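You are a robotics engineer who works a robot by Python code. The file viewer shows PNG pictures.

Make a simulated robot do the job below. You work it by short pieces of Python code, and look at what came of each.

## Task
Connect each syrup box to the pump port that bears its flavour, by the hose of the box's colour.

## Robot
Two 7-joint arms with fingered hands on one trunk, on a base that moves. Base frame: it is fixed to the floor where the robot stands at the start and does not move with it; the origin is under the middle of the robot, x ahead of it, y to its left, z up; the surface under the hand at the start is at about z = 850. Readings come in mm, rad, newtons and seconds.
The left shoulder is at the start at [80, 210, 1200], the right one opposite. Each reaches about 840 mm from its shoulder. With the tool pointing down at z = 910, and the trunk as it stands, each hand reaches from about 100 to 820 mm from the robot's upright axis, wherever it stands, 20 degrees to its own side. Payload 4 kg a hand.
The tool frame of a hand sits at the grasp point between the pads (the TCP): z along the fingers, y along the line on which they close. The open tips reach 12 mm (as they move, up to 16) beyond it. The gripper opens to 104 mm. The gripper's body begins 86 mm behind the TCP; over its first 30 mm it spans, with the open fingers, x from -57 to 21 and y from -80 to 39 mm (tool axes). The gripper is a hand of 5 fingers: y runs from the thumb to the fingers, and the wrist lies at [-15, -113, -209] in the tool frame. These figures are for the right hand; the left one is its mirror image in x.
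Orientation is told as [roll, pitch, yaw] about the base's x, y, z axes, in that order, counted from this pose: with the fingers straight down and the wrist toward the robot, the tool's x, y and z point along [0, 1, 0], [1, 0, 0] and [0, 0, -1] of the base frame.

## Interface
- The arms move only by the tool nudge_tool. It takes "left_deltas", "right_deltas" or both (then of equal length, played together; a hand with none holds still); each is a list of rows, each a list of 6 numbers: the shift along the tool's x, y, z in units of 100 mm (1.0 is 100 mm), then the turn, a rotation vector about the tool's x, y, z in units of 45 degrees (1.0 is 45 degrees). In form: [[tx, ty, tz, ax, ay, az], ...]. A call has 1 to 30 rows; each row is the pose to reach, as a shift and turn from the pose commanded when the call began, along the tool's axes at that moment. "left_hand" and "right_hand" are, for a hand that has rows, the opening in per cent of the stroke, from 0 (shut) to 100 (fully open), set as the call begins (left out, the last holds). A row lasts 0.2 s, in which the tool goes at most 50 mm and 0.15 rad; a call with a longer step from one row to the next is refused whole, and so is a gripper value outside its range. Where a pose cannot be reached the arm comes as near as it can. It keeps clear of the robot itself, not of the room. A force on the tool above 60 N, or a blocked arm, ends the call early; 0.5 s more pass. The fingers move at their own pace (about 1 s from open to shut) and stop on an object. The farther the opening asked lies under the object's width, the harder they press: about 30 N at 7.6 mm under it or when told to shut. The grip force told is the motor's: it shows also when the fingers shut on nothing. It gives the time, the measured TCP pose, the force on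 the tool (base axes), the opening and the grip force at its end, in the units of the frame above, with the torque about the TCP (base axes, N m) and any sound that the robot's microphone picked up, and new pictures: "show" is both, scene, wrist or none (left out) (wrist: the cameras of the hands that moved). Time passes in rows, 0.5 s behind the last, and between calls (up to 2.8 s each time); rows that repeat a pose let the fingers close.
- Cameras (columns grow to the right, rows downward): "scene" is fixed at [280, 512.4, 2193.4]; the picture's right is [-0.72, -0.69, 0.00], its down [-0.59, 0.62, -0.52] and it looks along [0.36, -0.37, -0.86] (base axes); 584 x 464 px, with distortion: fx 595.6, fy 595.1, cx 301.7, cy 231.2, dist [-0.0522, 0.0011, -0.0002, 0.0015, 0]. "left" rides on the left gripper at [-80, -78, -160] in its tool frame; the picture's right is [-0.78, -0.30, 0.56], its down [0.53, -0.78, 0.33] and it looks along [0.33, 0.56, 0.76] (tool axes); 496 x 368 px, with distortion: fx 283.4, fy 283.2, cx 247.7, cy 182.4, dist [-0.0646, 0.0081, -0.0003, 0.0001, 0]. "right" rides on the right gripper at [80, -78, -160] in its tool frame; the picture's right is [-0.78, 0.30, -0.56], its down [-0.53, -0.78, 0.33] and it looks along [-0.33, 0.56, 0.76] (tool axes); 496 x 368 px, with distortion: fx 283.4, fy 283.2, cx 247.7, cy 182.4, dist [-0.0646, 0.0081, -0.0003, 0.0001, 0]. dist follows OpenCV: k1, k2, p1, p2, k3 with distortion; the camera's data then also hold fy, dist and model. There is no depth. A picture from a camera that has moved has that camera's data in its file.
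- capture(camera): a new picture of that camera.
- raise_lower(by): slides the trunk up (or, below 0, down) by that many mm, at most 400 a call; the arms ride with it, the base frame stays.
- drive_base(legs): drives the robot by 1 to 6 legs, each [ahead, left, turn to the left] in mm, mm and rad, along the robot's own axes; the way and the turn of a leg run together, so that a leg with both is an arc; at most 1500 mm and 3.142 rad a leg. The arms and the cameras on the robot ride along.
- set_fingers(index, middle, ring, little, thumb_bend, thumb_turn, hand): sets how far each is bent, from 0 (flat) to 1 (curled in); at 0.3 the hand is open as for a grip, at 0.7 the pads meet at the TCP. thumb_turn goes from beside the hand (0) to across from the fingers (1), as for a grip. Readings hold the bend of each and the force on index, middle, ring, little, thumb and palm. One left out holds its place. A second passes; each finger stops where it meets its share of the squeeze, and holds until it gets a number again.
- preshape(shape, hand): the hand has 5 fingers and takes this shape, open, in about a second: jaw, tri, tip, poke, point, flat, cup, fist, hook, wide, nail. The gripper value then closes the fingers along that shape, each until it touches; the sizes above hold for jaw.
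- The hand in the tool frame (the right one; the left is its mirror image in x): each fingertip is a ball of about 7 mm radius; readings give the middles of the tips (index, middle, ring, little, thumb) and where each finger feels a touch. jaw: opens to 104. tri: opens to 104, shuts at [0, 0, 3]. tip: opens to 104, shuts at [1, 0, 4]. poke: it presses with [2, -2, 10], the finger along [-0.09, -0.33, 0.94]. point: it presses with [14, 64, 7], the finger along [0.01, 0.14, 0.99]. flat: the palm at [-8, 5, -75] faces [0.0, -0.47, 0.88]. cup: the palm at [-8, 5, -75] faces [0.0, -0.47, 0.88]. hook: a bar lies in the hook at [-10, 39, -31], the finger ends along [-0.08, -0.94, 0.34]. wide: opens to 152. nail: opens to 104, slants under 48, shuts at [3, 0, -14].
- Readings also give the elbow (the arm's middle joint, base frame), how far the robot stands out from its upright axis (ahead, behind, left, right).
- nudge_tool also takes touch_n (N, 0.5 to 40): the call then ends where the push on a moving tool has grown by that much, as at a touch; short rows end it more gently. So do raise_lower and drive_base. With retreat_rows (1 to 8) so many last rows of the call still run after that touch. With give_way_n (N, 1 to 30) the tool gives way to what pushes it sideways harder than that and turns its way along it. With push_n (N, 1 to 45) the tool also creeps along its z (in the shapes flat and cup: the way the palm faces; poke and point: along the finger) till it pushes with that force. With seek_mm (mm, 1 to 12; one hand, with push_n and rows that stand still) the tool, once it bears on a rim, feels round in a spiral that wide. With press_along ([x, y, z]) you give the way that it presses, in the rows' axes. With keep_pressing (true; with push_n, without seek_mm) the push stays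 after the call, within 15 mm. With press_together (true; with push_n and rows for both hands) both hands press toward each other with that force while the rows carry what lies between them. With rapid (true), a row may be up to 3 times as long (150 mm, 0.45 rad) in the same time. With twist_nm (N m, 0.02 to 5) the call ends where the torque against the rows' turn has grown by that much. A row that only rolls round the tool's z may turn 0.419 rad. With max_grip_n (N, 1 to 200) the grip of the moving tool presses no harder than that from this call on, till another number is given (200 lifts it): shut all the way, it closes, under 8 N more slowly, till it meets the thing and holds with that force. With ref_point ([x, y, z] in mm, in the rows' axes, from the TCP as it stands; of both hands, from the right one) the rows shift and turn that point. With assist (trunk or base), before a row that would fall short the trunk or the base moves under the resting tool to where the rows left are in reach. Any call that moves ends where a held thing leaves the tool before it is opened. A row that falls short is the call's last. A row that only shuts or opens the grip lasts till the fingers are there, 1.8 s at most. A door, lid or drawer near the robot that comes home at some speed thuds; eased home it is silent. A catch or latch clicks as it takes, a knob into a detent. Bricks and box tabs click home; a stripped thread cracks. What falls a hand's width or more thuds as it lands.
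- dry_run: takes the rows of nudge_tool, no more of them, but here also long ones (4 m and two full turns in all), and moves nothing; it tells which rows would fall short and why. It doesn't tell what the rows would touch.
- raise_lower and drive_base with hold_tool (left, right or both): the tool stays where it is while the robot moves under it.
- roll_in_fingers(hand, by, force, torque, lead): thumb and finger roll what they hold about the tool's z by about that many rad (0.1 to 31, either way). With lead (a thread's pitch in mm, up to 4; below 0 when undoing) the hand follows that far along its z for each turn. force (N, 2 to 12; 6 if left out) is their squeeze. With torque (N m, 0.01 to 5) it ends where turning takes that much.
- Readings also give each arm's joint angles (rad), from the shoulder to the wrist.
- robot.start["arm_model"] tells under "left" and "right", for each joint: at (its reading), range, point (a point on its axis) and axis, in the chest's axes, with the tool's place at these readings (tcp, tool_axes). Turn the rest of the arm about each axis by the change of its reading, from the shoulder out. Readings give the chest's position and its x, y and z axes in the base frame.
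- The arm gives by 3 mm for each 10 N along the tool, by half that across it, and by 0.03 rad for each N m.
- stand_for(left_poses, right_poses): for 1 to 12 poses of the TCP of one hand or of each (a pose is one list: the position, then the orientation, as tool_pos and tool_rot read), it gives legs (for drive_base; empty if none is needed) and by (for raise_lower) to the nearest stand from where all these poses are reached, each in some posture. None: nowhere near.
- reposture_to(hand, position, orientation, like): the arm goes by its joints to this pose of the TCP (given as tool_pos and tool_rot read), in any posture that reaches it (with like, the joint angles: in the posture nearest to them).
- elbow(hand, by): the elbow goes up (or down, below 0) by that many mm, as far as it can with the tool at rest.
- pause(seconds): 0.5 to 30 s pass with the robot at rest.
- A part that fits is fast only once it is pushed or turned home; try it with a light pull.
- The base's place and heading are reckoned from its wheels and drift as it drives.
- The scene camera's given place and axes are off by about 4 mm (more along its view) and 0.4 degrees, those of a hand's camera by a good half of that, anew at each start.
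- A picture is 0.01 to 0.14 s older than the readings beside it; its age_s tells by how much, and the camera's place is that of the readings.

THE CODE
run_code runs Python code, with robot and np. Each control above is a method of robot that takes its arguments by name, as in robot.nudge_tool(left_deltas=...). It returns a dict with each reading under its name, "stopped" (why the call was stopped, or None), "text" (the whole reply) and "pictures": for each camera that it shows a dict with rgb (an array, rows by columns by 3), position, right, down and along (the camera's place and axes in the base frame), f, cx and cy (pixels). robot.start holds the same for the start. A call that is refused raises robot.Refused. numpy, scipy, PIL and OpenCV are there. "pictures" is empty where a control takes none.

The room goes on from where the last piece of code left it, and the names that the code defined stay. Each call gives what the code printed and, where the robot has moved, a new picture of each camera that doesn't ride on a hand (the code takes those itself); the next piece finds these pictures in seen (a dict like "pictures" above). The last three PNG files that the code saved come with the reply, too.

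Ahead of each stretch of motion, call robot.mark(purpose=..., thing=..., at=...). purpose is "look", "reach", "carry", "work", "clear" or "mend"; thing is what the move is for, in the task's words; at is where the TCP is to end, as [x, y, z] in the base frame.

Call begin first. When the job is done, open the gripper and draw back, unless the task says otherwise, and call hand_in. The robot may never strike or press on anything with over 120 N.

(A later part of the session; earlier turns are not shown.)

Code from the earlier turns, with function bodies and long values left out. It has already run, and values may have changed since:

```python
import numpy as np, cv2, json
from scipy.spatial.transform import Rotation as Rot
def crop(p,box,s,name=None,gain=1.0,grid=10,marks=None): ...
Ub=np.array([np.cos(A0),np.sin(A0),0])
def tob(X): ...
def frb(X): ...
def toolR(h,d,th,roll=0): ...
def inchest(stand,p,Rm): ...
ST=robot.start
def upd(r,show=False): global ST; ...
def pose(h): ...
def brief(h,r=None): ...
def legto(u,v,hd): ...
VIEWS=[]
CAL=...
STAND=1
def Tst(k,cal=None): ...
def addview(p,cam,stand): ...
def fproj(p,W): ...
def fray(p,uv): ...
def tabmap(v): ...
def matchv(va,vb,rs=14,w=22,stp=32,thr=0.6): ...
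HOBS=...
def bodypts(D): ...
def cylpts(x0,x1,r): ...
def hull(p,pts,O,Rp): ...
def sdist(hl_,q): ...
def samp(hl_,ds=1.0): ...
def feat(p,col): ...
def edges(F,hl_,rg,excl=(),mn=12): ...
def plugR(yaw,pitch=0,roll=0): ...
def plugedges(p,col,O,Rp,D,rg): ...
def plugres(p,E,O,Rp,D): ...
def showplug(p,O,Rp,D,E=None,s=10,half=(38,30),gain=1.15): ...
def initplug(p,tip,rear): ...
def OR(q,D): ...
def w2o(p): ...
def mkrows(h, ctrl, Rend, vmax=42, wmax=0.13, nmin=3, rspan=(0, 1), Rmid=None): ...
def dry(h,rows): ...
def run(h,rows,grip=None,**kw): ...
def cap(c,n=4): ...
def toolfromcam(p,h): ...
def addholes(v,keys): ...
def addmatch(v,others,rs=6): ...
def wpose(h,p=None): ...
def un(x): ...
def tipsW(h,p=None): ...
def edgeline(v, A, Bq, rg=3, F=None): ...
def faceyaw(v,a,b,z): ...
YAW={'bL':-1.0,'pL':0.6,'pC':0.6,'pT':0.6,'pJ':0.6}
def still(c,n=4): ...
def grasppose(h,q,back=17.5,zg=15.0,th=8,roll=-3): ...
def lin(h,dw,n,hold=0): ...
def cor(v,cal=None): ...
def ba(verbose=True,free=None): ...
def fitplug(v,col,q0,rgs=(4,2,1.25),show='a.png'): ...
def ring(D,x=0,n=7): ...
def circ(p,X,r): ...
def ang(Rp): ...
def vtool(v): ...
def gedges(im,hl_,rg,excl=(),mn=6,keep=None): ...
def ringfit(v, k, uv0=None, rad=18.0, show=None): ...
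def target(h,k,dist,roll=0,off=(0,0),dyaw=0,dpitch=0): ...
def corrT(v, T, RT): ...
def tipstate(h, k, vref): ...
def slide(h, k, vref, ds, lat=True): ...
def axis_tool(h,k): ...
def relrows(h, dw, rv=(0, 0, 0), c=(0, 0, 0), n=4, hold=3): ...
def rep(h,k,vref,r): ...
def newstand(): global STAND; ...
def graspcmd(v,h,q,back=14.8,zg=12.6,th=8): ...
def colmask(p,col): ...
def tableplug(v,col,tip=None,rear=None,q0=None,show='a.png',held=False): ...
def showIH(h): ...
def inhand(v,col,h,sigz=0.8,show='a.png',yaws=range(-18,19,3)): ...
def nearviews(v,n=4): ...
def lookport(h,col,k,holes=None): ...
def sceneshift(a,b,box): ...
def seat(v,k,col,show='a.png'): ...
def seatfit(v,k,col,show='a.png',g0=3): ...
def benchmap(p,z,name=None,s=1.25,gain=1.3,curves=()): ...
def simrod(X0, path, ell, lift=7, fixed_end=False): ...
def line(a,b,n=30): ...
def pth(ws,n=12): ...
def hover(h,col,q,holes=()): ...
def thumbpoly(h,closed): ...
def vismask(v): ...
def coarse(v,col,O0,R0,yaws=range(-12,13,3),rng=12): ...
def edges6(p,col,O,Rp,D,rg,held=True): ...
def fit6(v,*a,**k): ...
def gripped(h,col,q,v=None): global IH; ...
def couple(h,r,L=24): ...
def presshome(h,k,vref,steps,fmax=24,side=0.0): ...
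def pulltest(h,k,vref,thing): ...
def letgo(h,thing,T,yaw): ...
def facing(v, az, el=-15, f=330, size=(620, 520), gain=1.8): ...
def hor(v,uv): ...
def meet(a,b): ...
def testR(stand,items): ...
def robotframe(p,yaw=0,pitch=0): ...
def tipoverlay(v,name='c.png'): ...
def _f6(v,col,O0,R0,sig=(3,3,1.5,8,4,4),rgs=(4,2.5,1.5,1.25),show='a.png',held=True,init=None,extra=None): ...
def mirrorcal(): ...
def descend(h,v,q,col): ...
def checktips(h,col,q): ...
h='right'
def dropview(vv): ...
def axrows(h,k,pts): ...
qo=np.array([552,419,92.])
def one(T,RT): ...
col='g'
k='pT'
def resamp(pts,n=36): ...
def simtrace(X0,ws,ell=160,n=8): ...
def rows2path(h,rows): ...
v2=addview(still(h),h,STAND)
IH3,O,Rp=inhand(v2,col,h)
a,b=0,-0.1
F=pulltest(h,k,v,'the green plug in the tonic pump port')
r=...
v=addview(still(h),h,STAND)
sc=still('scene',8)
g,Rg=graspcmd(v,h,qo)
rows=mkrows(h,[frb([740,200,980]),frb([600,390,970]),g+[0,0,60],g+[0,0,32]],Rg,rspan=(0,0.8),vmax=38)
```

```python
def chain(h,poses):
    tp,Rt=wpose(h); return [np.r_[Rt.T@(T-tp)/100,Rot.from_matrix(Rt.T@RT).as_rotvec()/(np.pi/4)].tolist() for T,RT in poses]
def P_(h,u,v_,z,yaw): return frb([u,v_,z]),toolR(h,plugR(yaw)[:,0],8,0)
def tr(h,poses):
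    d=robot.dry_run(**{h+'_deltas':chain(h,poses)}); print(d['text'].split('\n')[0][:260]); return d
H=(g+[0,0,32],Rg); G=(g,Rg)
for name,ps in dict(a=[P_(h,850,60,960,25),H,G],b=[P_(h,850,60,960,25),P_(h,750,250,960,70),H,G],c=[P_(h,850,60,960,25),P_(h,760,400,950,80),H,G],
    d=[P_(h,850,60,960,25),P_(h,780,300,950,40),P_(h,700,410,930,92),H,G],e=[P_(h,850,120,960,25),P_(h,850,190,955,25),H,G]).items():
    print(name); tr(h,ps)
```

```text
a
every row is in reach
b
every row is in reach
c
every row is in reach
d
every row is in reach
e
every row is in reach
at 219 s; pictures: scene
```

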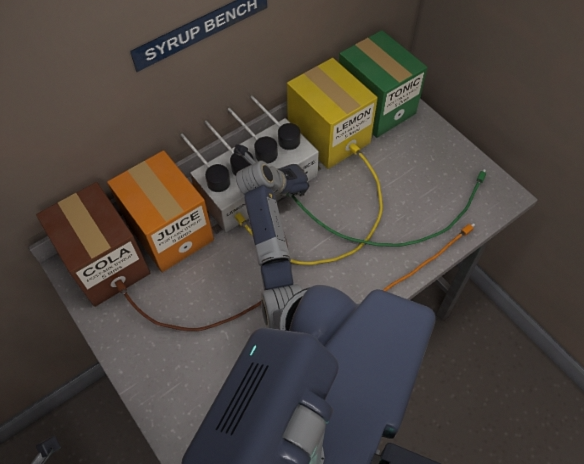

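```python
r=run(h,axrows(h,k,[(-1.2,-0.3,-0.4),(-2.4,-0.6,-0.8),(-2.4,-0.6,-0.8),(-2.4,-0.6,-0.8)])); rep(h,k,v,r); F=tob(r[h+'_mean force'])[0]
if F>3.5: r=letgo(h,'green plug in the tonic pump port',frb([850,70,960]),25)
```

```text
right t 220.2 pos [ 930.2 -121.4  903.9] bench [937.69  27.25 903.9 ] rot [0.16, -0.033, -1.733] F [ 5.92 -2.19 -2.3 ] gap 17.7 grip 28.3
   q [0.792, 0.681, 0.15, 1.11, -0.658, -1.37, 1.208] elbow [ 623.89  267.24 1023.6 ] ff [11.4, 10.1, 0.1, 0.1, 20.9, 0.0]
   tips [[8.4, 15.3, 2.7], [-7.8, 15.3, 1.8], [-24.6, -4.5, -65.4], [-36.8, -4.6, -70.6], [2.7, -11.9, 0.6]]
   MSG ["right joints allow a turn about the tool's z of: [1.047, -2.793]"]
   touch [[9.1, 11.5, 3.3], [-7.6, 9.8, 1.2], [2.5, -6.6, 0.9]] Fmean [ 5.63 -1.18 -1.11] M [ 0.03 -0.01  0.06] tip [11.27  0.21 -1.1 ]
right t 221.1 pos [ 928.8 -123.1  904.2] bench [936.58  25.35 904.2 ] rot [0.157, -0.032, -1.734] F [-0.   -0.61  0.1 ] gap 32.4 grip 0.1
   q [0.791, 0.684, 0.15, 1.103, -0.661, -1.374, 1.21] elbow [ 624.14  263.73 1025.1 ] ff [0.0, 0.0, 0.0, 0.1, 0.1, 0.0]
   tips [[9.2, 23.2, 2.9], [-7.8, 22.9, 3.3], [-24.2, -5.1, -64.8], [-37.6, -5.7, -70.1], [0.8, -20.0, 1.4]]
   MSG ["right joints allow a turn about the tool's z of: [1.047, -2.793]"]
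right t 223.0 pos [843.6 -74.9 960.3] bench [844.83  59.46 960.3 ] rot [0.139, 0.003, -1.305] F [-0.43  0.13 -0.6 ] gap 34.7 grip 0.0
   q [0.864, 0.415, 0.192, 1.733, -0.321, -1.522, 0.555] elbow [554.52 278.61 986.9 ] ff [0.0, 0.0, 0.0, 0.0, 0.0, 0.1]
   tips [[8.7, 24.1, 4.9], [-8.9, 23.7, 4.2], [-25.0, -7.2, -54.7], [-36.6, -7.9, -61.7], [0.7, -25.5, 2.1]]
   MSG ["right joints allow a turn about the tool's z of: [2.793, -3.84]"]
at 223 s; pictures: scene
```

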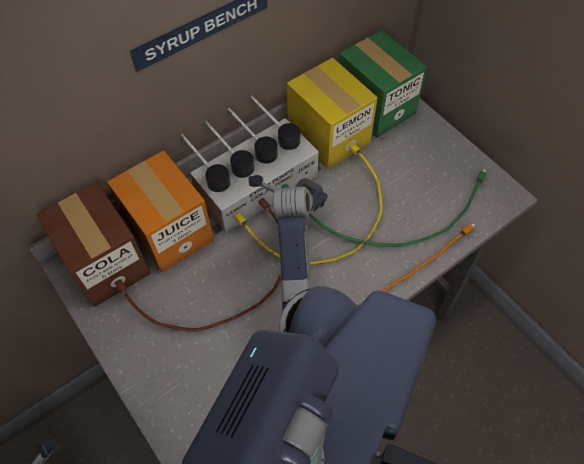

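```python
v=addview(still(h),h,STAND); addmatch(v,nearviews(v),rs=6); ba(False); print(CAL['dv'][v['i']]); seatfit(v,k,col)
crop(v['p'],(0,0,496,368),2,'c.png',1.3,grid=50)
g,Rg=graspcmd(v,h,qo); tp,Rt=wpose(h)
def drys(h,rows):
    d=robot.dry_run(**{h+'_deltas':rows}); print(len(rows),d['text'].split('\n')[0][:240]); return 'every row is in reach' in d['text']
for name,(c,rs_,vm) in dict(a=([(tp+g)/2+[0,0,40]],(0,0.85),36),b=([frb([800,330,965]),frb([660,420,940])],(0,0.8),36),c=([frb([800,330,965]),frb([660,420,940])],(0,0.6),30),d=([frb([700,150,950])],(0,0.6),30),e=([frb([800,330,965]),frb([660,420,940])],(0.3,1),30),f=([(tp+g)/2+[0,0,20]],(0,1),24)).items():
    rows=mkrows(h,c+[g+[0,0,55],g+[0,0,32]],Rg,rspan=rs_,vmax=vm); last=np.array(rows[-1]); dn=np.r_[Rt.T@np.array([0,0,-32.])/100,0,0,0]
    print(name,end=' '); drys(h,rows+[(last+dn*f).tolist() for f in (.5,1)])
```

```text
[-0.11 -0.4  -0.4  -1.36 -0.9  -1.89]
pT gap 0.1 angles [-0.31 -0.47 -0.79] off [-0.01  0.13] inliers 89 89
a 17 right hand would fall short: row 11, 12, 13, 14, 15, 16, 17 (row 11: the arm would meet the robot's body; short by 22.0 mm and 0.07 rad; another posture of the arm reaches the last pose; with assist the robot looks for a place from which th
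b 18 every row is in reach
c 21 every row is in reach
d 20 right hand would fall short: row 15, 16, 17, 18, 19, 20 (row 15: joint 2 at its end (1 is at the shoulder); short by 9.0 mm and 0.0 rad; another posture of the arm reaches the last pose; with assist the robot looks for a place from which th
e 23 every row is in reach
f 24 every row is in reach
at 223 s; pictures: scene, a.png, c.png
```

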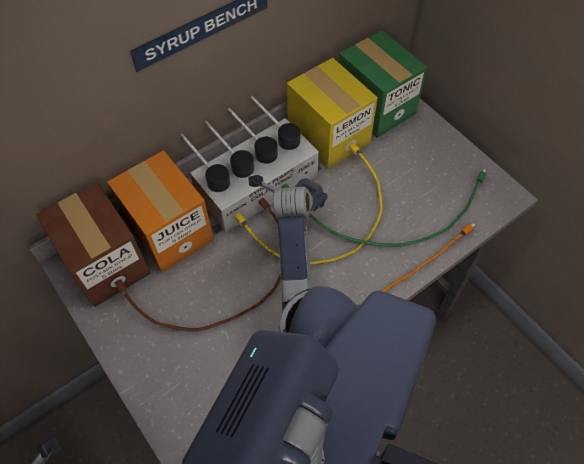

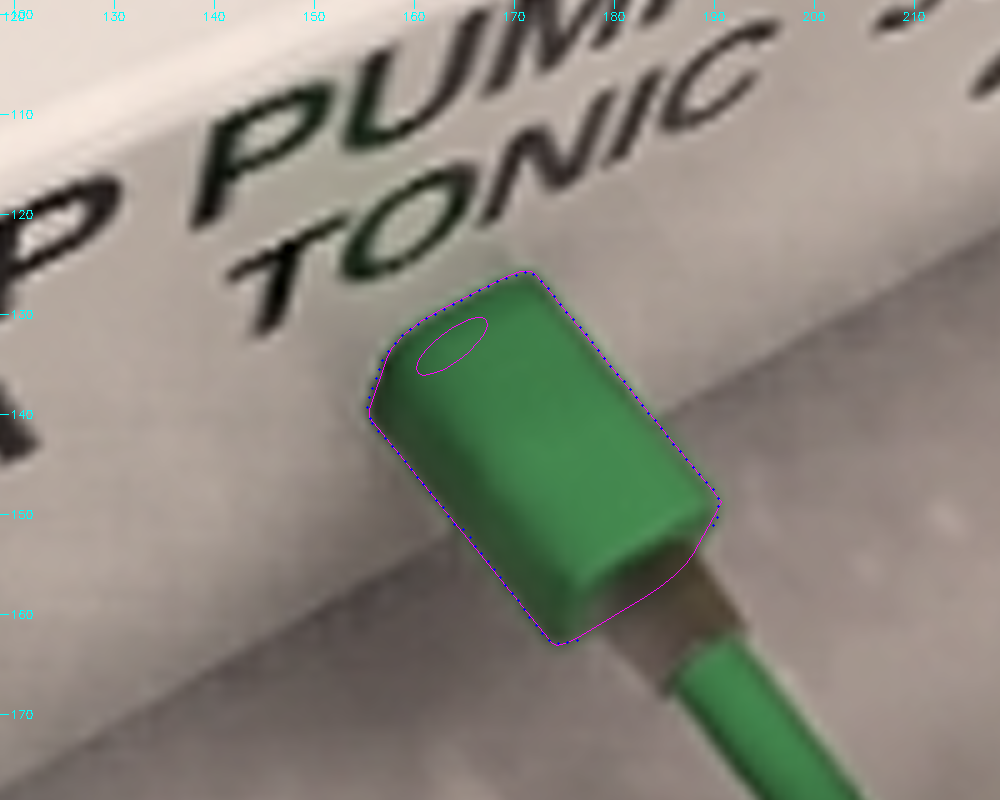

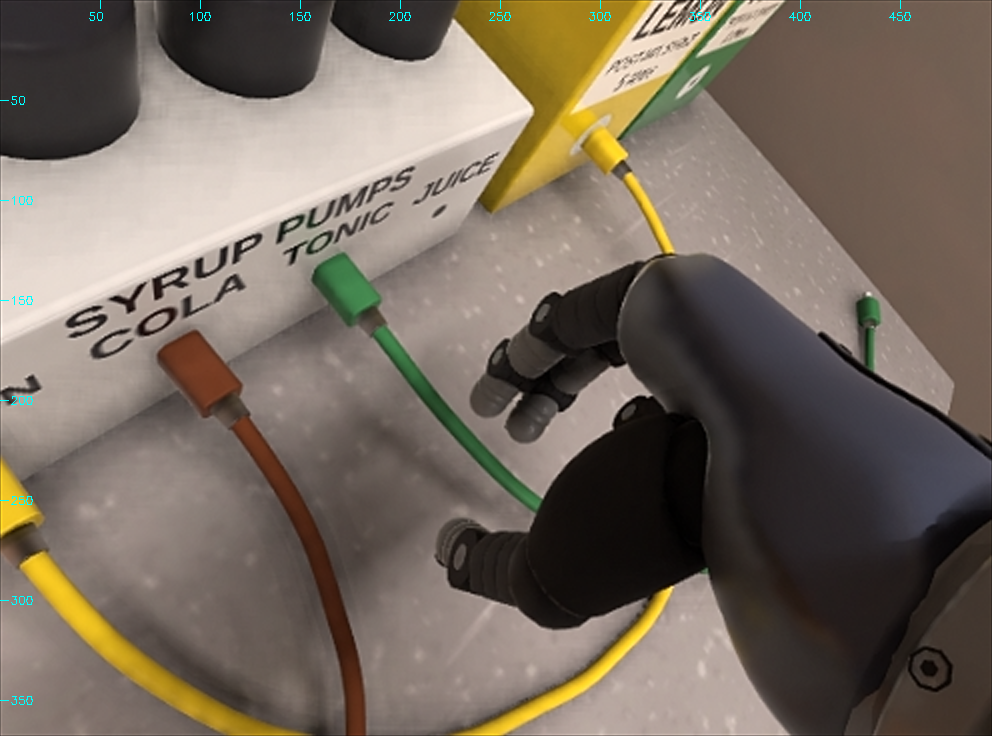

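```python
col='o';k='bJ'
rows=mkrows(h,[frb([800,330,965]),frb([660,420,940]),g+[0,0,55],g+[0,0,32]],Rg,rspan=(0,0.8),vmax=36)
if drys(h,rows):
    robot.mark(purpose='reach',thing='orange hose left plug',at=w2o(g).round().tolist()); r=run(h,rows,grip=34)
```

```text
16 every row is in reach
right t 227.3 pos [610.4 307.  893.7] bench [554.16 399.68 893.7 ] rot [0.142, -0.003, -0.144] F [-0.12 -1.13  0.1 ] gap 34.7 grip 0.1
   q [0.045, -1.161, -0.284, 2.405, -0.71, -0.709, 0.951] elbow [ 205.99  175.18 1167.9 ] ff [0.0, 0.0, 0.0, 0.1, 0.1, 0.0]
   tips [[8.7, 24.1, 4.9], [-8.9, 23.7, 4.2], [-25.0, -7.2, -54.7], [-36.6, -7.9, -61.7], [0.7, -25.5, 2.1]]
   MSG ["right joints allow a turn about the tool's z of: [0.175, -0.175]"]
at 227 s; pictures: scene
```

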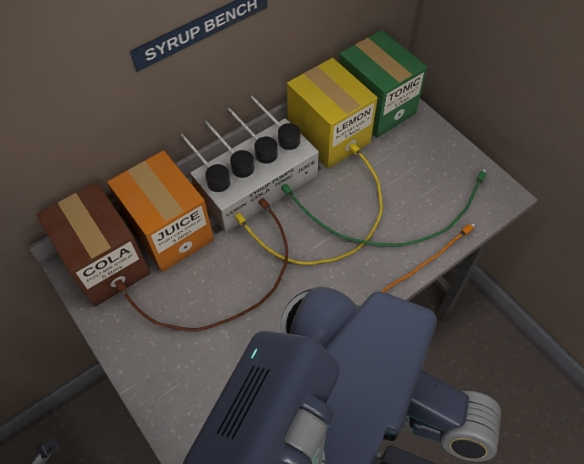

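```python
v,qo=hover(h,col,qo)
g,Rg=graspcmd(v,h,qo,back=15.4,zg=12.7); print(tob(g),tob(wpose(h)[0]))
rows=mkrows(h,[g+[0,0,22],g+[0,0,10],g],Rg,vmax=12,wmax=0.1,rspan=(0,0.6)); drys(h,rows)
```

```text
dv [ 0.4  -1.31 -0.26 -1.13 -1.36  0.37]
fit6 d [0.22 0.67 0.01 0.7  0.45 1.05] n [75, 39, 14] res 0.12
plug [552.78 418.12  92.7 ] z 9.0 [0.45 1.05]
[552.61 404.07 863.49] [550.96 408.84 893.38]
5 every row is in reach
at 227 s; pictures: scene, b.png, a.png
```

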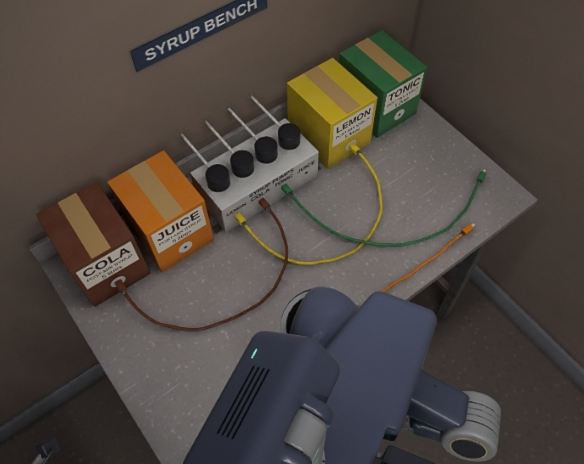

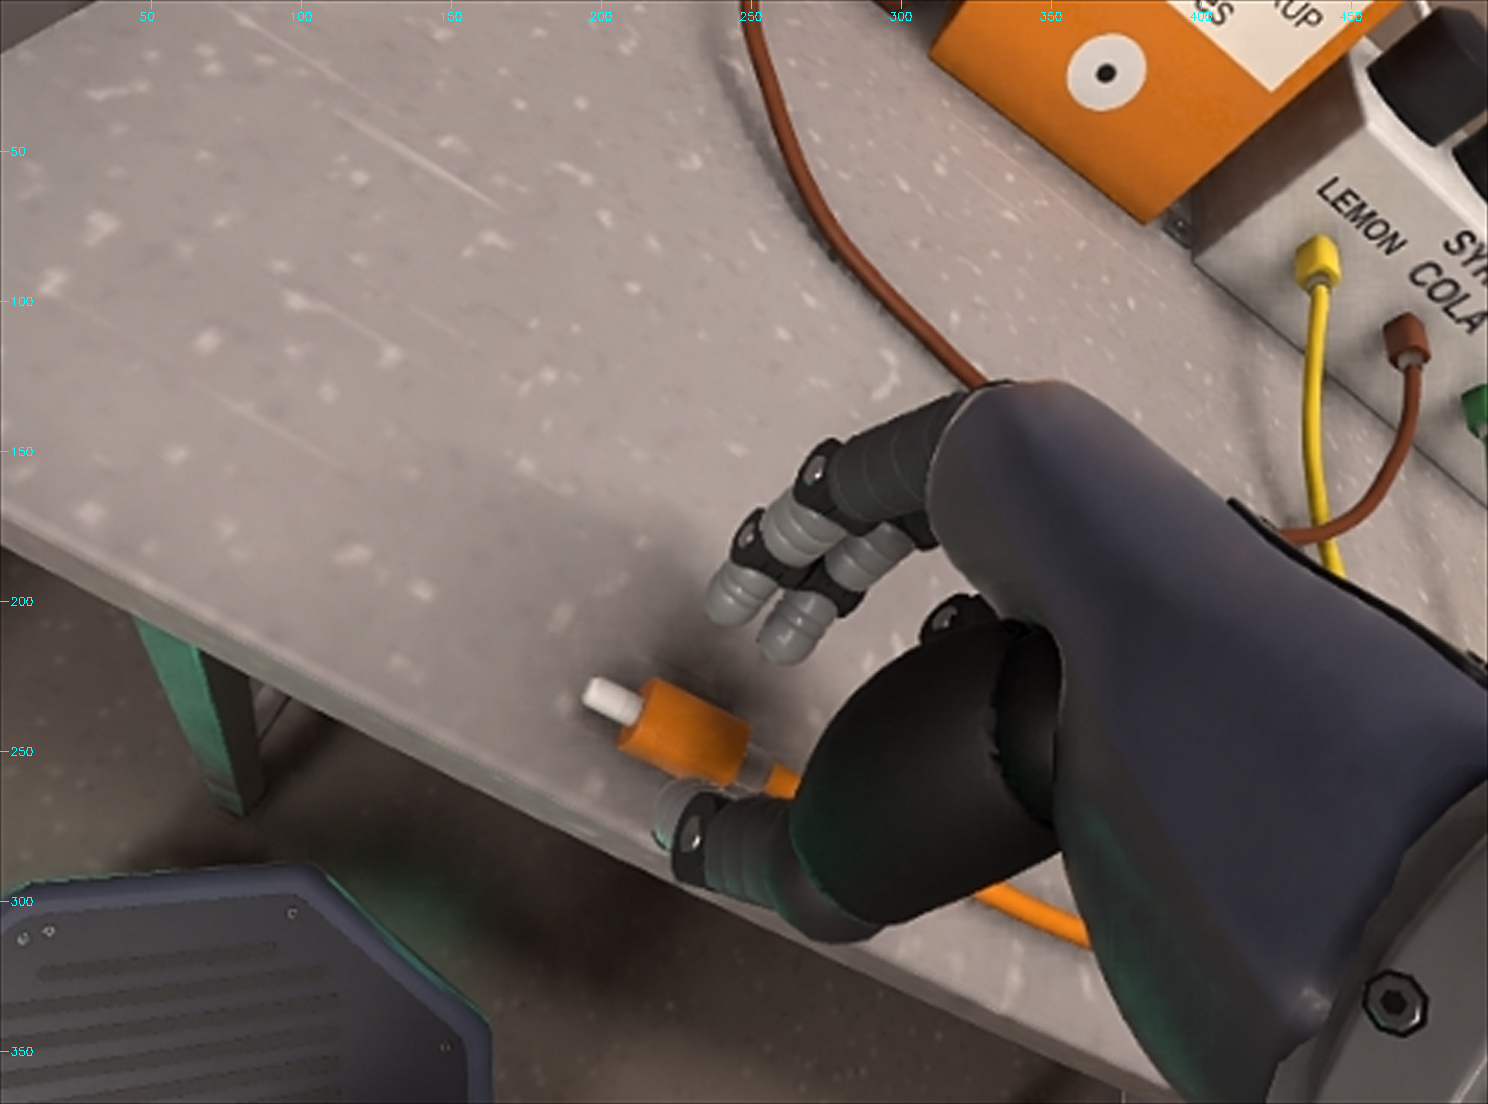

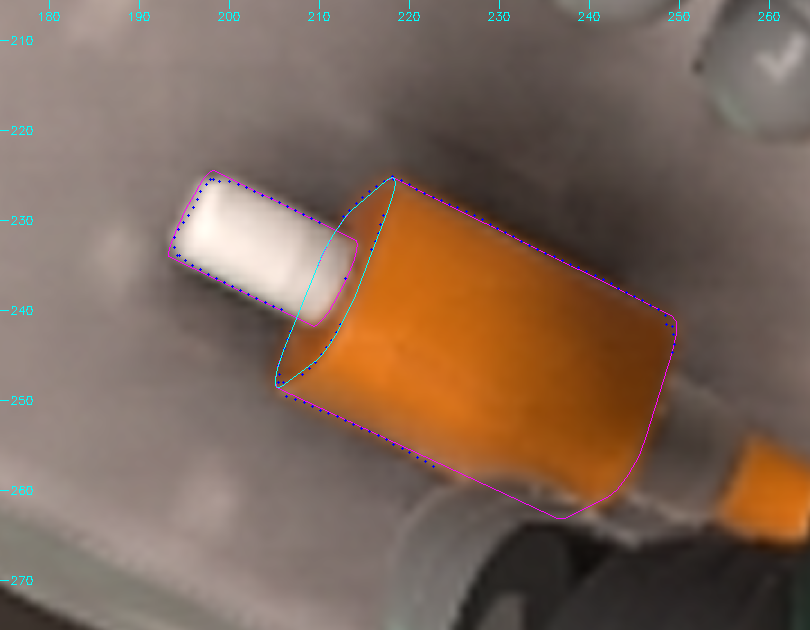

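```python
d=robot.dry_run(right_deltas=[[0,0,0,0,0,0]]); print(d['text'])
tpo,Rto=toolfromcam(v['p'],h); print((np.array(ST[h+'_fingertips'])@Rto.T+tpo).round(1).tolist())
d=robot.dry_run(right_deltas=rows); print(d['text'])
go=w2o(g); print(go, (np.array(ST[h+'_fingertips'])@(Tst(STAND)[0].T@Rg).T+go).round(1).tolist())
uh=ringfit(v,'bJ',rad=4.6); print(fproj(cor(v),CAL['H']['bJ']),uh)
```

```text
every row is in reach
right fingertips at the last pose, as now bent (base frame): [[636.0, 312.0, 891.0], [632.0, 295.0, 889.0], [598.0, 275.0, 945.0], [595.0, 264.0, 950.0], [584.0, 311.0, 891.0]]
[[634.4, 316.9, 889.8], [631.5, 299.6, 888.1], [597.3, 280.1, 944.0], [594.8, 267.8, 949.3], [584.1, 315.8, 891.3]]
every row is in reach
right fingertips at the last pose, as now bent (base frame): [[637.0, 308.0, 861.0], [633.0, 290.0, 859.0], [599.0, 270.0, 915.0], [597.0, 259.0, 920.0], [585.0, 305.0, 861.0]]
[610.03 306.15 863.49] [[635.1, 312.3, 859.8], [632.5, 295.0, 858.0], [598.8, 274.9, 914.2], [596.6, 262.6, 919.5], [584.9, 310.4, 861.5]]
ring r 4.53 res 0.02
[368.18  24.08] [368.26  24.04]
at 227 s; pictures: scene
```

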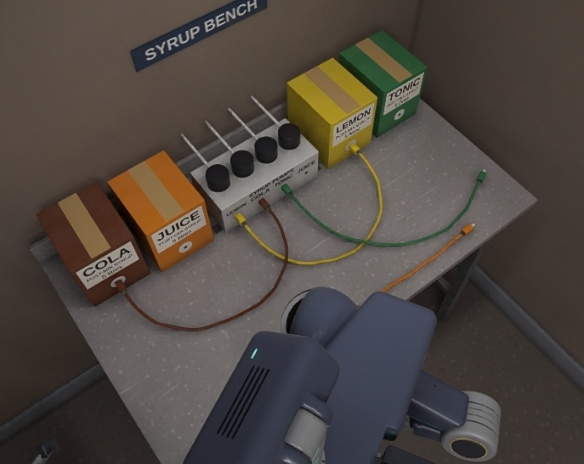

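```python
HOBS.append((v['i'],'bJ',uh)); ba(False); qo=tableplug(v,col,q0=qo,show=None); print(tob(CAL['H']['bJ']))
g,Rg=graspcmd(v,h,qo,back=15.4,zg=12.7); off=np.array([-0.7,4.0,0])
rows=mkrows(h,[g+off+[0,0,22],g+off+[0,0,10],g+off],Rg,vmax=12,wmax=0.1,rspan=(0,0.6))
if drys(h,rows): r=run(h,rows,grip=30); print(r.get(h+'_touch'),'err',tob(wpose(h)[0]-g))
```

```text
fit6 d [0.   0.   0.01 0.   0.45 1.05] n [75, 39, 14] res 0.12
plug [552.78 418.12  92.7 ] z 9.0 [0.45 1.05]
[956.69 342.73 900.63]
5 every row is in reach
right t 228.6 pos [610.4 305.2 863.5] bench [554.45 397.9  863.5 ] rot [0.141, -0.004, -0.127] F [0.3  0.05 2.1 ] gap 29.7 grip 0.1
   q [0.019, -1.114, -0.227, 2.302, -0.686, -0.651, 0.984] elbow [ 213.04  176.01 1155.4 ] ff [0.1, 1.9, 0.0, 0.1, 0.0, 0.0]
   tips [[9.7, 22.0, 3.7], [-8.9, 22.8, 3.4], [-25.0, -7.2, -54.7], [-35.9, -7.3, -60.7], [0.5, -23.0, 2.3]]
   MSG ["right joints allow a turn about the tool's z of: [0.175, -0.349]"]
[None, [-13.2, 21.2, 11.9], None, None, None] err [-0.36  2.04  0.16]
at 229 s; pictures: scene
```

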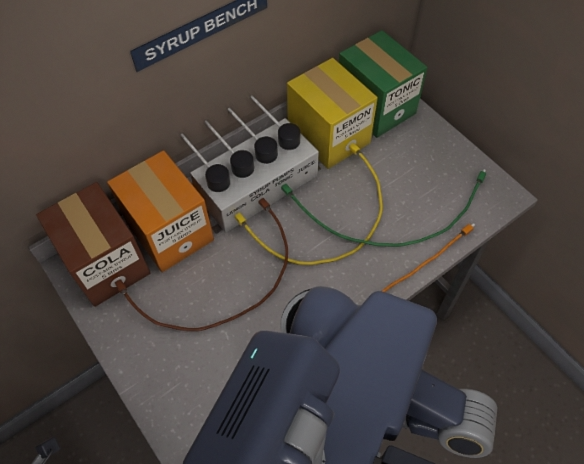

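```python
v,qo,rel=checktips(h,col,qo)
```

```text
fit6 d [ 0.08  0.27  0.7  -0.49  1.05  1.35] n [108, 44, 18] res 0.14
plug [552.51 418.18  92.21] z 9.7 [1.05 1.35]
tips in plug frame [[-2.5, -21.5, 1.9], [-20.9, -22.4, -0.3], [-12.1, 23.4, 1.8]] tcp [-12.8   0.4   4.2]
at 229 s; pictures: a.png
```

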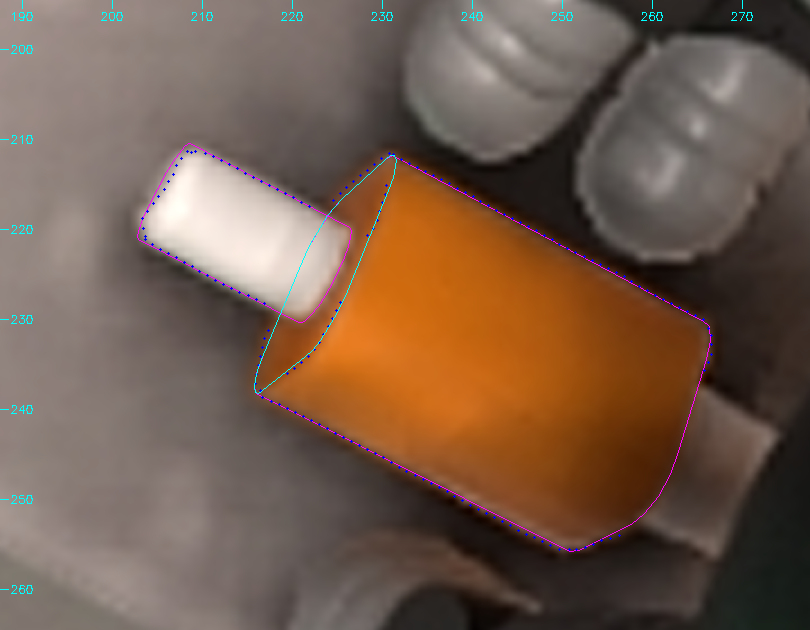

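```python
ax=plugR(qo[2])[:,0]
r=run(h,lin(h,-2.4*ax+[0,0,1.3],1,hold=6),grip=10.2)
```

```text
right t 230.4 pos [610.8 303.6 864.2] bench [555.1  396.38 864.2 ] rot [0.14, -0.002, -0.13] F [0.36 0.26 0.6 ] gap 14.8 grip 14.4
   q [0.012, -1.121, -0.216, 2.307, -0.675, -0.648, 0.984] elbow [ 212.71  170.49 1157.3 ] ff [6.3, 5.5, 0.1, 0.0, 11.7, 0.0]
   tips [[8.2, 13.1, 3.7], [-9.0, 13.2, 4.2], [-25.2, -6.5, -63.3], [-37.7, -5.7, -70.5], [0.8, -14.8, 2.3]]
   MSG ["right joints allow a turn about the tool's z of: [0.349, -0.349]"]
at 230 s; pictures: scene
```

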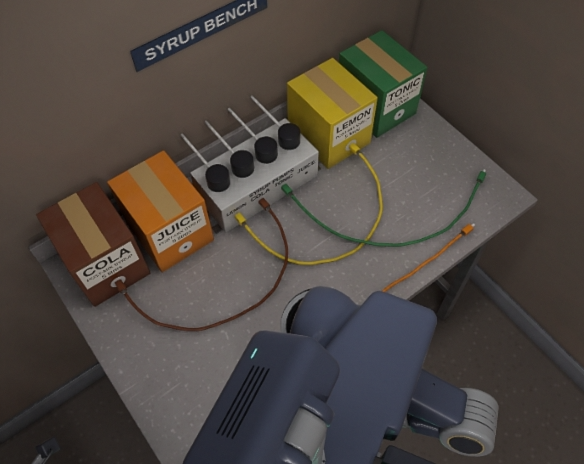

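```python
v=gripped(h,col,qo)
Xo=resamp([(552.6,418),(555,370),(566,280),(575,150),(582,0),(577,-90),(577,-160),(583,-260),(586,-305)],24)
T,RT=corrT(v,*target(h,k,56,0)); tp,Rt=wpose(h)
for name,(c,rs_) in dict(a=([frb([650,380,945]),frb([780,345,930])],(0.15,1)),b=([frb([640,330,945]),frb([760,300,930])],(0.15,1)),c=([frb([680,420,945]),frb([800,380,930])],(0.2,1))).items():
    rows=mkrows(h,[tp+[0,0,70]]+c+[T-25*Ub+[0,0,3],T],RT,rspan=rs_,vmax=28,wmax=0.135); print(name,end=' '); drys(h,rows)
    P=rows2path(h,rows)
    X,mv,mu=simtrace(Xo,[(552.6,418,92)]+[tuple(p) for p in P[:,:3]]+[(957,343,0)],180,n=2); print('  far',X[-1].round(),'min v',round(mv),'min u',round(mu),'end yaw',np.degrees(np.arctan2(*(X[-1]-X[-2])[::-1])).round(),X[4:-1:4].round().tolist())
```

```text
dv [ 0.09  0.26  0.77  0.14 -1.34  0.86]
fit6 d [-0.35  1.43  0.18  1.41  0.01  0.56] n [79, 44, 18] res 0.19
in hand: front [14.21 -0.52  6.66] yaw to thumb 1.0 lean 7.9
touch in plug [[-6.5, -8.9, 2.1], [-23.8, -8.0, 0.5], [-14.7, 10.4, 2.8]]
a 17 every row is in reach
  far [ 578. -219.] min v -319 min u 552 end yaw -103.0 [[844.0, 308.0], [758.0, 225.0], [692.0, 123.0], [643.0, 13.0], [607.0, -102.0]]
b 17 every row is in reach
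  far [ 581. -223.] min v -345 min u 552 end yaw -104.0 [[844.0, 307.0], [760.0, 222.0], [696.0, 119.0], [648.0, 9.0], [611.0, -106.0]]
c 18 every row is in reach
  far [ 576. -216.] min v -306 min u 552 end yaw -103.0 [[844.0, 309.0], [756.0, 227.0], [688.0, 127.0], [639.0, 17.0], [603.0, -98.0]]
at 230 s; pictures: scene, a.png
```

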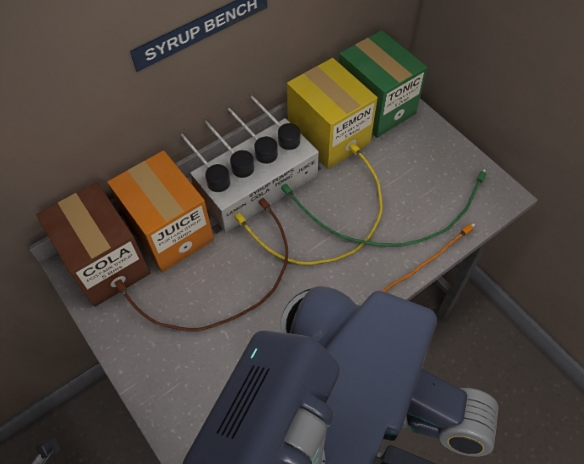

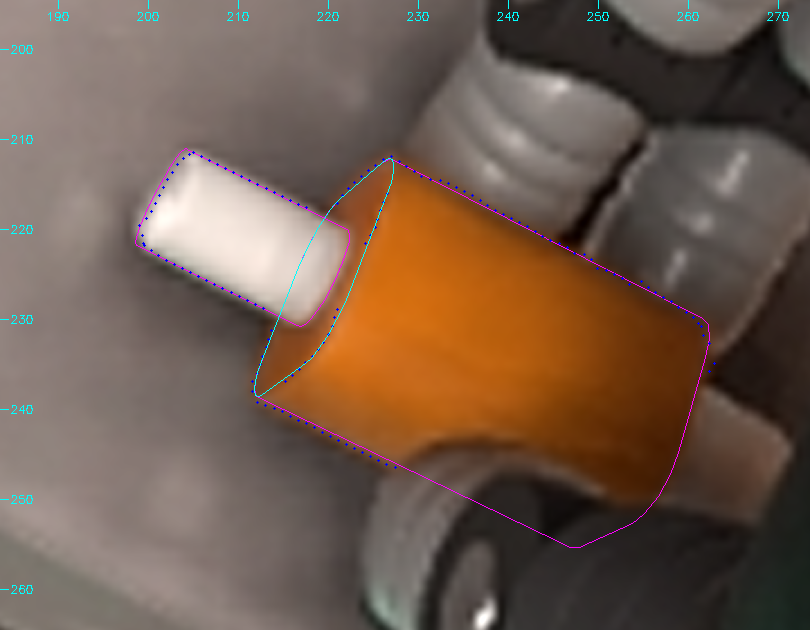

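```python
rows=mkrows(h,[tp+[0,0,70],frb([670,400,945]),frb([790,360,930]),T-25*Ub+[0,0,3],T],RT,rspan=(0.18,1),vmax=28,wmax=0.135)
if drys(h,rows):
    robot.mark(purpose='carry',thing='orange hose plug to the juice box',at=w2o(T).round().tolist()); r=run(h,rows)
```

```text
17 every row is in reach
right t 234.3 pos [914.7 186.6 905.3] bench [873.68 328.92 905.3 ] rot [0.132, -0.009, -1.752] F [-0.13 -0.43  0.6 ] gap 13.4 grip 10.3
   q [0.171, 0.48, -0.007, 1.415, -0.705, -1.943, 1.735] elbow [572.83 348.89 993.2 ] ff [4.5, 4.5, 0.0, 0.1, 8.8, 0.1]
   tips [[8.2, 13.1, 3.7], [-9.0, 13.2, 4.2], [-25.4, -3.9, -66.0], [-36.7, -4.6, -69.9], [0.4, -16.1, 2.6]]
   MSG ["right joints allow a turn about the tool's z of: [1.92, -5.236]"]
at 234 s; pictures: scene
```

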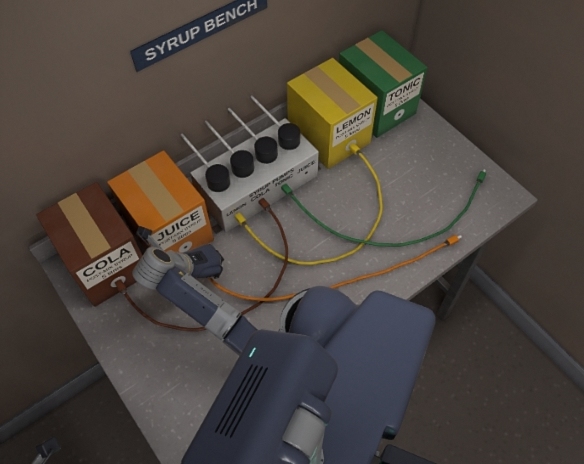

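```python
v,IH2=lookport(h,col,k,holes=['bJ']); print(IH2)
```

```text
ring r 4.98 res 0.1
bJ hole pred [124.61 178.64] seen [124.67 178.72]
dv [-0.52 -0.66 -0.97 -0.59  0.77 -1.4 ] hole [956.68 342.77 900.65]
fit6 d [ 0.15  0.72  0.3   1.06 -0.71 -1.29] n [78, 41, 25] res 0.1
plug angles [ 1.7  -0.22 -1.21] tip [-52.74  -0.42  -0.79]
(array([14.39, -1.24,  6.38]), array([[ 0.99, -0.04,  0.13],
       [-0.04, -1.  , -0.01],
       [ 0.13,  0.01, -0.99]]))
at 234 s; pictures: b.png, a.png
```

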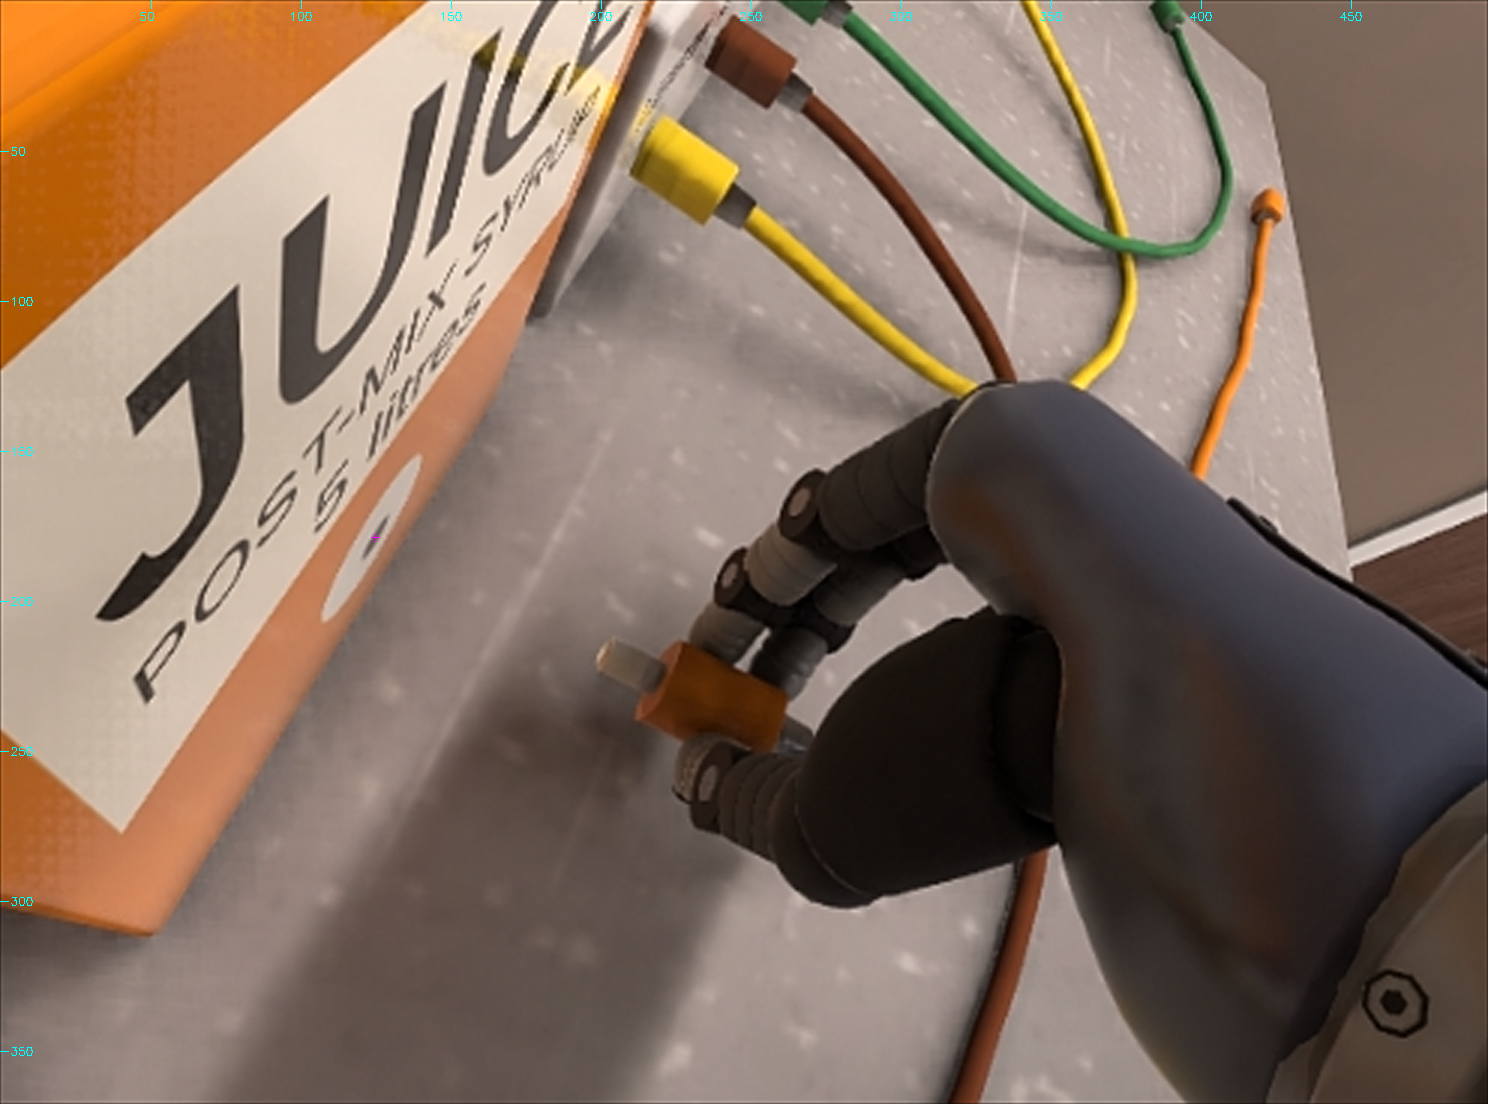

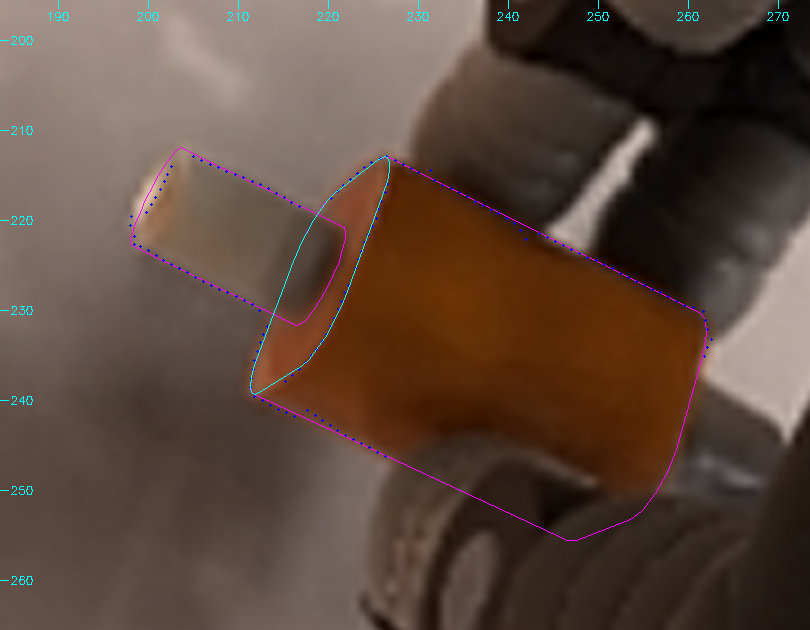

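```python
IH=IH2
def gointo(h,k,v,depths=(-3.5,-2,0,2,4,6,8,8,8)):
    T,RT=corrT(v,*target(h,k,5,0)); rows=mkrows(h,[T-25*Ub,T],RT,vmax=15,rspan=(0,0.7)); Rt=wpose(h)[1]; last=np.array(rows[-1]); ax=Rt.T@plugR(YAW[k])[:,0]
    return rows+[(last+np.r_[ax*(d+5)/100,0,0,0]).round(5).tolist() for d in depths],T
rows,T=gointo(h,k,v)
robot.mark(purpose='work',thing='orange plug into the juice box port',at=w2o(T+18*Ub).round().tolist())
if drys(h,rows): r=run(h,rows); rep(h,k,v,r)
```

```text
15 every row is in reach
right t 237.8 pos [974.5 178.4 906. ] bench [934.02 330.28 906.  ] rot [0.133, 0.009, -1.763] F [-3.88  0.19 -1.2 ] gap 13.1 grip 10.6
   q [0.206, 0.668, 0.021, 1.143, -0.684, -1.848, 1.759] elbow [ 618.    360.28 1022.1 ] ff [5.7, 5.3, 0.0, 0.1, 10.8, 0.0]
   tips [[7.8, 11.6, 3.9], [-7.8, 13.5, 3.9], [-25.4, -3.9, -66.0], [-36.7, -4.6, -69.9], [0.4, -16.1, 2.6]]
   MSG ["right joints allow a turn about the tool's z of: [1.396, -4.887]"]
   touch [[7.4, 8.4, 4.4], [-9.5, 8.1, 3.3], [0.3, -10.5, 3.4]] Fmean [-4.08 -0.25 -0.34] M [0.03 0.   0.03] tip [ 7.26 -1.3   0.65]
at 238 s; pictures: scene
```

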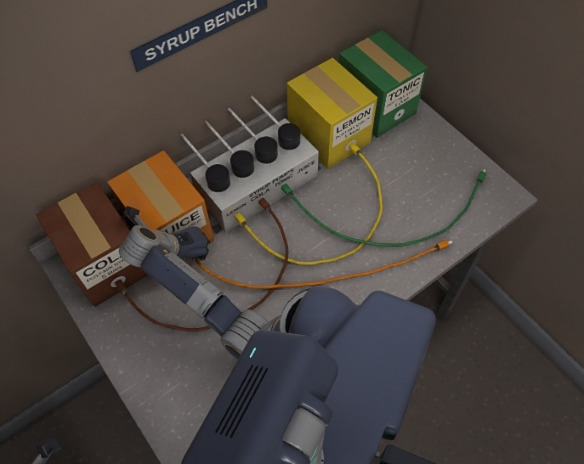

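```python
robot.mark(purpose='work',thing='press the orange plug home in the juice box',at=(np.array(ST[h+'_tool_pos'])+8*Ub).round().tolist())
r=run(h,axrows(h,k,[(1,0,0),(2,0,0),(2.5,0,0),(2.5,0,0)]),grip=5.2); rep(h,k,v,r)
print(presshome(h,k,v,[5,3,3,3,3],side=0.6))
```

```text
right t 239.1 pos [974.1 178.1 905.6] bench [933.67 329.92 905.6 ] rot [0.127, 0.013, -1.772] F [-10.82  -0.72  -0.2 ] gap 8.7 grip 17.2
   q [0.208, 0.675, 0.024, 1.131, -0.682, -1.85, 1.765] elbow [ 618.68  361.09 1025.  ] ff [10.8, 20.6, 0.0, 0.0, 19.0, 0.0]
   tips [[9.2, 12.9, 4.3], [-10.8, 11.8, 4.2], [-25.4, -3.9, -66.0], [-36.9, -5.2, -70.8], [-0.1, -12.9, 2.9]]
   MSG ["right joints allow a turn about the tool's z of: [1.396, -4.712]"]
   touch [[8.2, 8.4, 5.0], [-8.7, 9.6, 3.8], [1.7, -8.9, 2.9]] Fmean None M [-0.01 -0.   -0.15] tip [ 5.95 -1.02  0.13]
right t 240.4 pos [978.  176.9 906.9] bench [937.71 329.35 906.9 ] rot [0.127, 0.013, -1.772] F [-11.62  -2.06   0.3 ] gap 9.2 grip 16.0
   q [0.209, 0.691, 0.026, 1.107, -0.681, -1.841, 1.766] elbow [ 622.26  362.78 1026.6 ] ff [8.1, 10.4, 0.1, 0.0, 17.0, 0.0]
   tips [[7.8, 11.7, 3.2], [-6.9, 13.2, 3.8], [-25.4, -3.9, -66.0], [-36.9, -5.2, -70.8], [-2.8, -13.5, 3.0]]
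   MSG ["right joints allow a turn about the tool's z of: [1.396, -4.712]"]
   >> F [-11.02  -2.78   1.05] couple [-13.   2. -13.] tip [11.1  -2.55  0.16]
right t 241.6 pos [980.1 176.8 906.2] bench [939.8  329.59 906.2 ] rot [0.127, 0.012, -1.769] F [-9.62 -0.02  1.5 ] gap 9.2 grip 14.2
   q [0.209, 0.698, 0.026, 1.094, -0.681, -1.834, 1.768] elbow [ 623.38  365.9  1026.7 ] ff [7.9, 9.0, 0.1, 0.0, 16.2, 0.1]
   tips [[9.3, 12.2, 4.8], [-8.1, 13.1, 5.2], [-25.4, -3.9, -66.0], [-36.9, -5.2, -70.8], [-1.5, -14.8, 2.9]]
   MSG ["right joints allow a turn about the tool's z of: [1.396, -4.712]"]
   >> F [-12.24  -1.47   1.35] couple [ 15. -10.  35.] tip [12.65 -0.72 -0.04]
right t 242.5 pos [983.9 177.9 906. ] bench [943.38 331.27 906.  ] rot [0.126, 0.012, -1.767] F [-11.72   0.45   2.  ] gap 9.7 grip 16.6
   q [0.213, 0.707, 0.026, 1.08, -0.679, -1.829, 1.768] elbow [ 625.31  364.59 1031.3 ] ff [10.2, 8.9, 0.1, 0.0, 18.4, 0.1]
   tips [[9.3, 12.2, 4.8], [-10.5, 13.1, 4.3], [-25.4, -3.9, -66.0], [-36.9, -5.2, -70.8], [-1.0, -15.7, 3.0]]
   MSG ["right joints allow a turn about the tool's z of: [1.396, -4.712]"]
   >> F [-12.09   0.57   2.23] couple [ 16.  23. -14.] tip [15.98  0.25  0.57]
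right t 243.4 pos [984.4 177.7 906. ] bench [943.91 331.15 906.  ] rot [0.126, 0.011, -1.77] F [-17.37  -0.96   3.1 ] gap 9.6 grip 16.0
   q [0.213, 0.716, 0.028, 1.065, -0.679, -1.829, 1.772] elbow [ 630.33  362.96 1028.  ] ff [12.4, 9.3, 0.0, 0.0, 18.2, 0.0]
   tips [[9.3, 12.2, 4.8], [-10.5, 13.1, 4.3], [-25.4, -3.9, -66.0], [-36.9, -5.2, -70.8], [-0.3, -13.7, 3.6]]
   MSG ["right joints allow a turn about the tool's z of: [1.222, -4.712]"]
   >> F [-17.29  -0.27   2.5 ] couple [-2. 18. 36.] tip [14.96  0.22  0.5 ]
right t 244.3 pos [985.5 176.6 906. ] bench [945.17 330.24 906.  ] rot [0.122, 0.011, -1.778] F [-21.82  -0.36   3.2 ] gap 9.7 grip 16.2
   q [0.215, 0.726, 0.03, 1.045, -0.679, -1.826, 1.778] elbow [ 632.1   365.17 1033.7 ] ff [20.6, 8.8, 0.1, 0.0, 19.1, 0.1]
   tips [[8.0, 11.9, 3.5], [-9.4, 13.0, 4.1], [-25.4, -3.9, -66.0], [-36.9, -5.2, -70.8], [-2.5, -15.4, 3.2]]
   MSG ["right joints allow a turn about the tool's z of: [1.222, -4.538]"]
   >> F [-21.86  -0.2    2.86] couple [  -9.  -12. -225.] tip [17.2  -1.66  0.09]
False
at 244 s; pictures: scene
```

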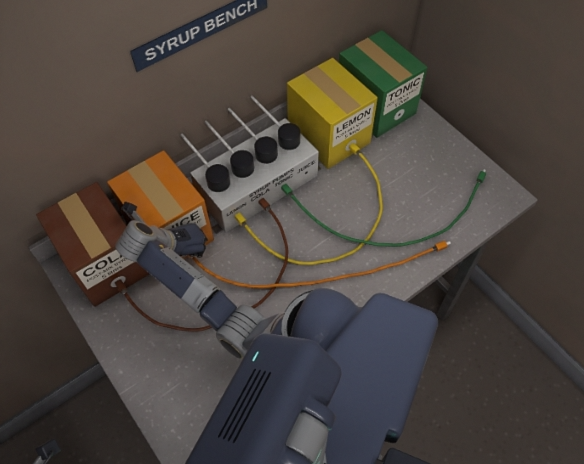

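```python
print(r['stopped']); print('\n'.join(l for l in r['text'].split('\n') if not l.startswith('left_'))); print('-----'); print('\n'.join(l for l in ST['text'].split('\n') if not l.startswith('left_')))
sc2=still('scene',8); crop(sc2,(110,150,270,310),6,'a.png',1.3,grid=20); crop(sc,(110,150,270,310),6,'b.png',1.3,grid=20)
pr=still('right'); crop(pr,(0,0,496,368),2,'c.png',1.3,grid=50)
```

```text
None
time: 239.1
right_tool_pos: [974.1, 178.1, 905.6]
right_tool_rot: [0.127, 0.013, -1.772]
right_wrist_force: [-10.8, 1.0, -0.2]
right_ft_torque: [-0.01, 0.0, -0.15]
right_finger_gap: 8.7
right_gripper_force: 17.2
right_shape: tri
right_bend: [0.65, 0.66, 1.0, 1.0, 0.65, 1.0]
right_finger forces: [10.8, 20.6, 0.0, 0.0, 19.0, 0.0]
right_fingertips: [[9.2, 12.9, 4.3], [-10.8, 11.8, 4.2], [-25.4, -3.9, -66.0], [-36.9, -5.2, -70.8], [-0.1, -12.9, 2.9]]
right_touch: [[8.2, 8.4, 5.0], [-8.7, 9.6, 3.8], -, -, [1.7, -8.9, 2.9]]
right_joint angles: [0.208, 0.675, 0.024, 1.131, -0.682, -1.85, 1.765]
right_elbow: [668.0, 258.7, 1025.0]
right joints allow a turn about the tool's z of: [1.396, -4.712]
trunk travel left (down, up): [-645.0, 195.0]
robot x, y, heading: [351.0, 402.5, 0.356]
stands out: [581.0, 270.0, 296.0, 468.0]
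chest position: [353.3, 403.0, 1270.8]
chest axes: [[0.9378, 0.3471, -0.0012], [-0.3471, 0.9378, 0.0], [0.0011, 0.0004, 1.0]]
-----
time: 244.3
right_tool_pos: [985.5, 176.6, 906.0]
right_tool_rot: [0.122, 0.011, -1.778]
right_wrist_force: [-21.6, 3.1, 3.2]
right_mean force: [-21.62, 3.26, 2.86]
right_ft_torque: [-0.01, 0.0, -0.23]
right_finger_gap: 9.7
right_gripper_force: 16.2
right_shape: tri
right_bend: [0.66, 0.65, 1.0, 1.0, 0.65, 1.0]
right_finger forces: [20.6, 8.8, 0.1, 0.0, 19.1, 0.1]
right_fingertips: [[8.0, 11.9, 3.5], [-9.4, 13.0, 4.1], [-25.4, -3.9, -66.0], [-36.9, -5.2, -70.8], [-2.5, -15.4, 3.2]]
right_touch: [[9.6, 8.8, 4.9], [-9.5, 8.6, 3.7], -, -, [-3.1, -10.5, 2.9]]
right_joint angles: [0.215, 0.726, 0.03, 1.045, -0.679, -1.826, 1.778]
right_elbow: [681.9, 260.6, 1033.7]
right joints allow a turn about the tool's z of: [1.222, -4.538]
trunk travel left (down, up): [-645.0, 195.0]
robot x, y, heading: [350.9, 402.5, 0.356]
stands out: [592.0, 270.0, 298.0, 475.0]
chest position: [348.6, 404.4, 1270.2]
chest axes: [[0.9379, 0.347, 0.0008], [-0.347, 0.9379, -0.0016], [-0.0013, 0.0012, 1.0]]
at 244 s; pictures: a.png, b.png, c.png
```

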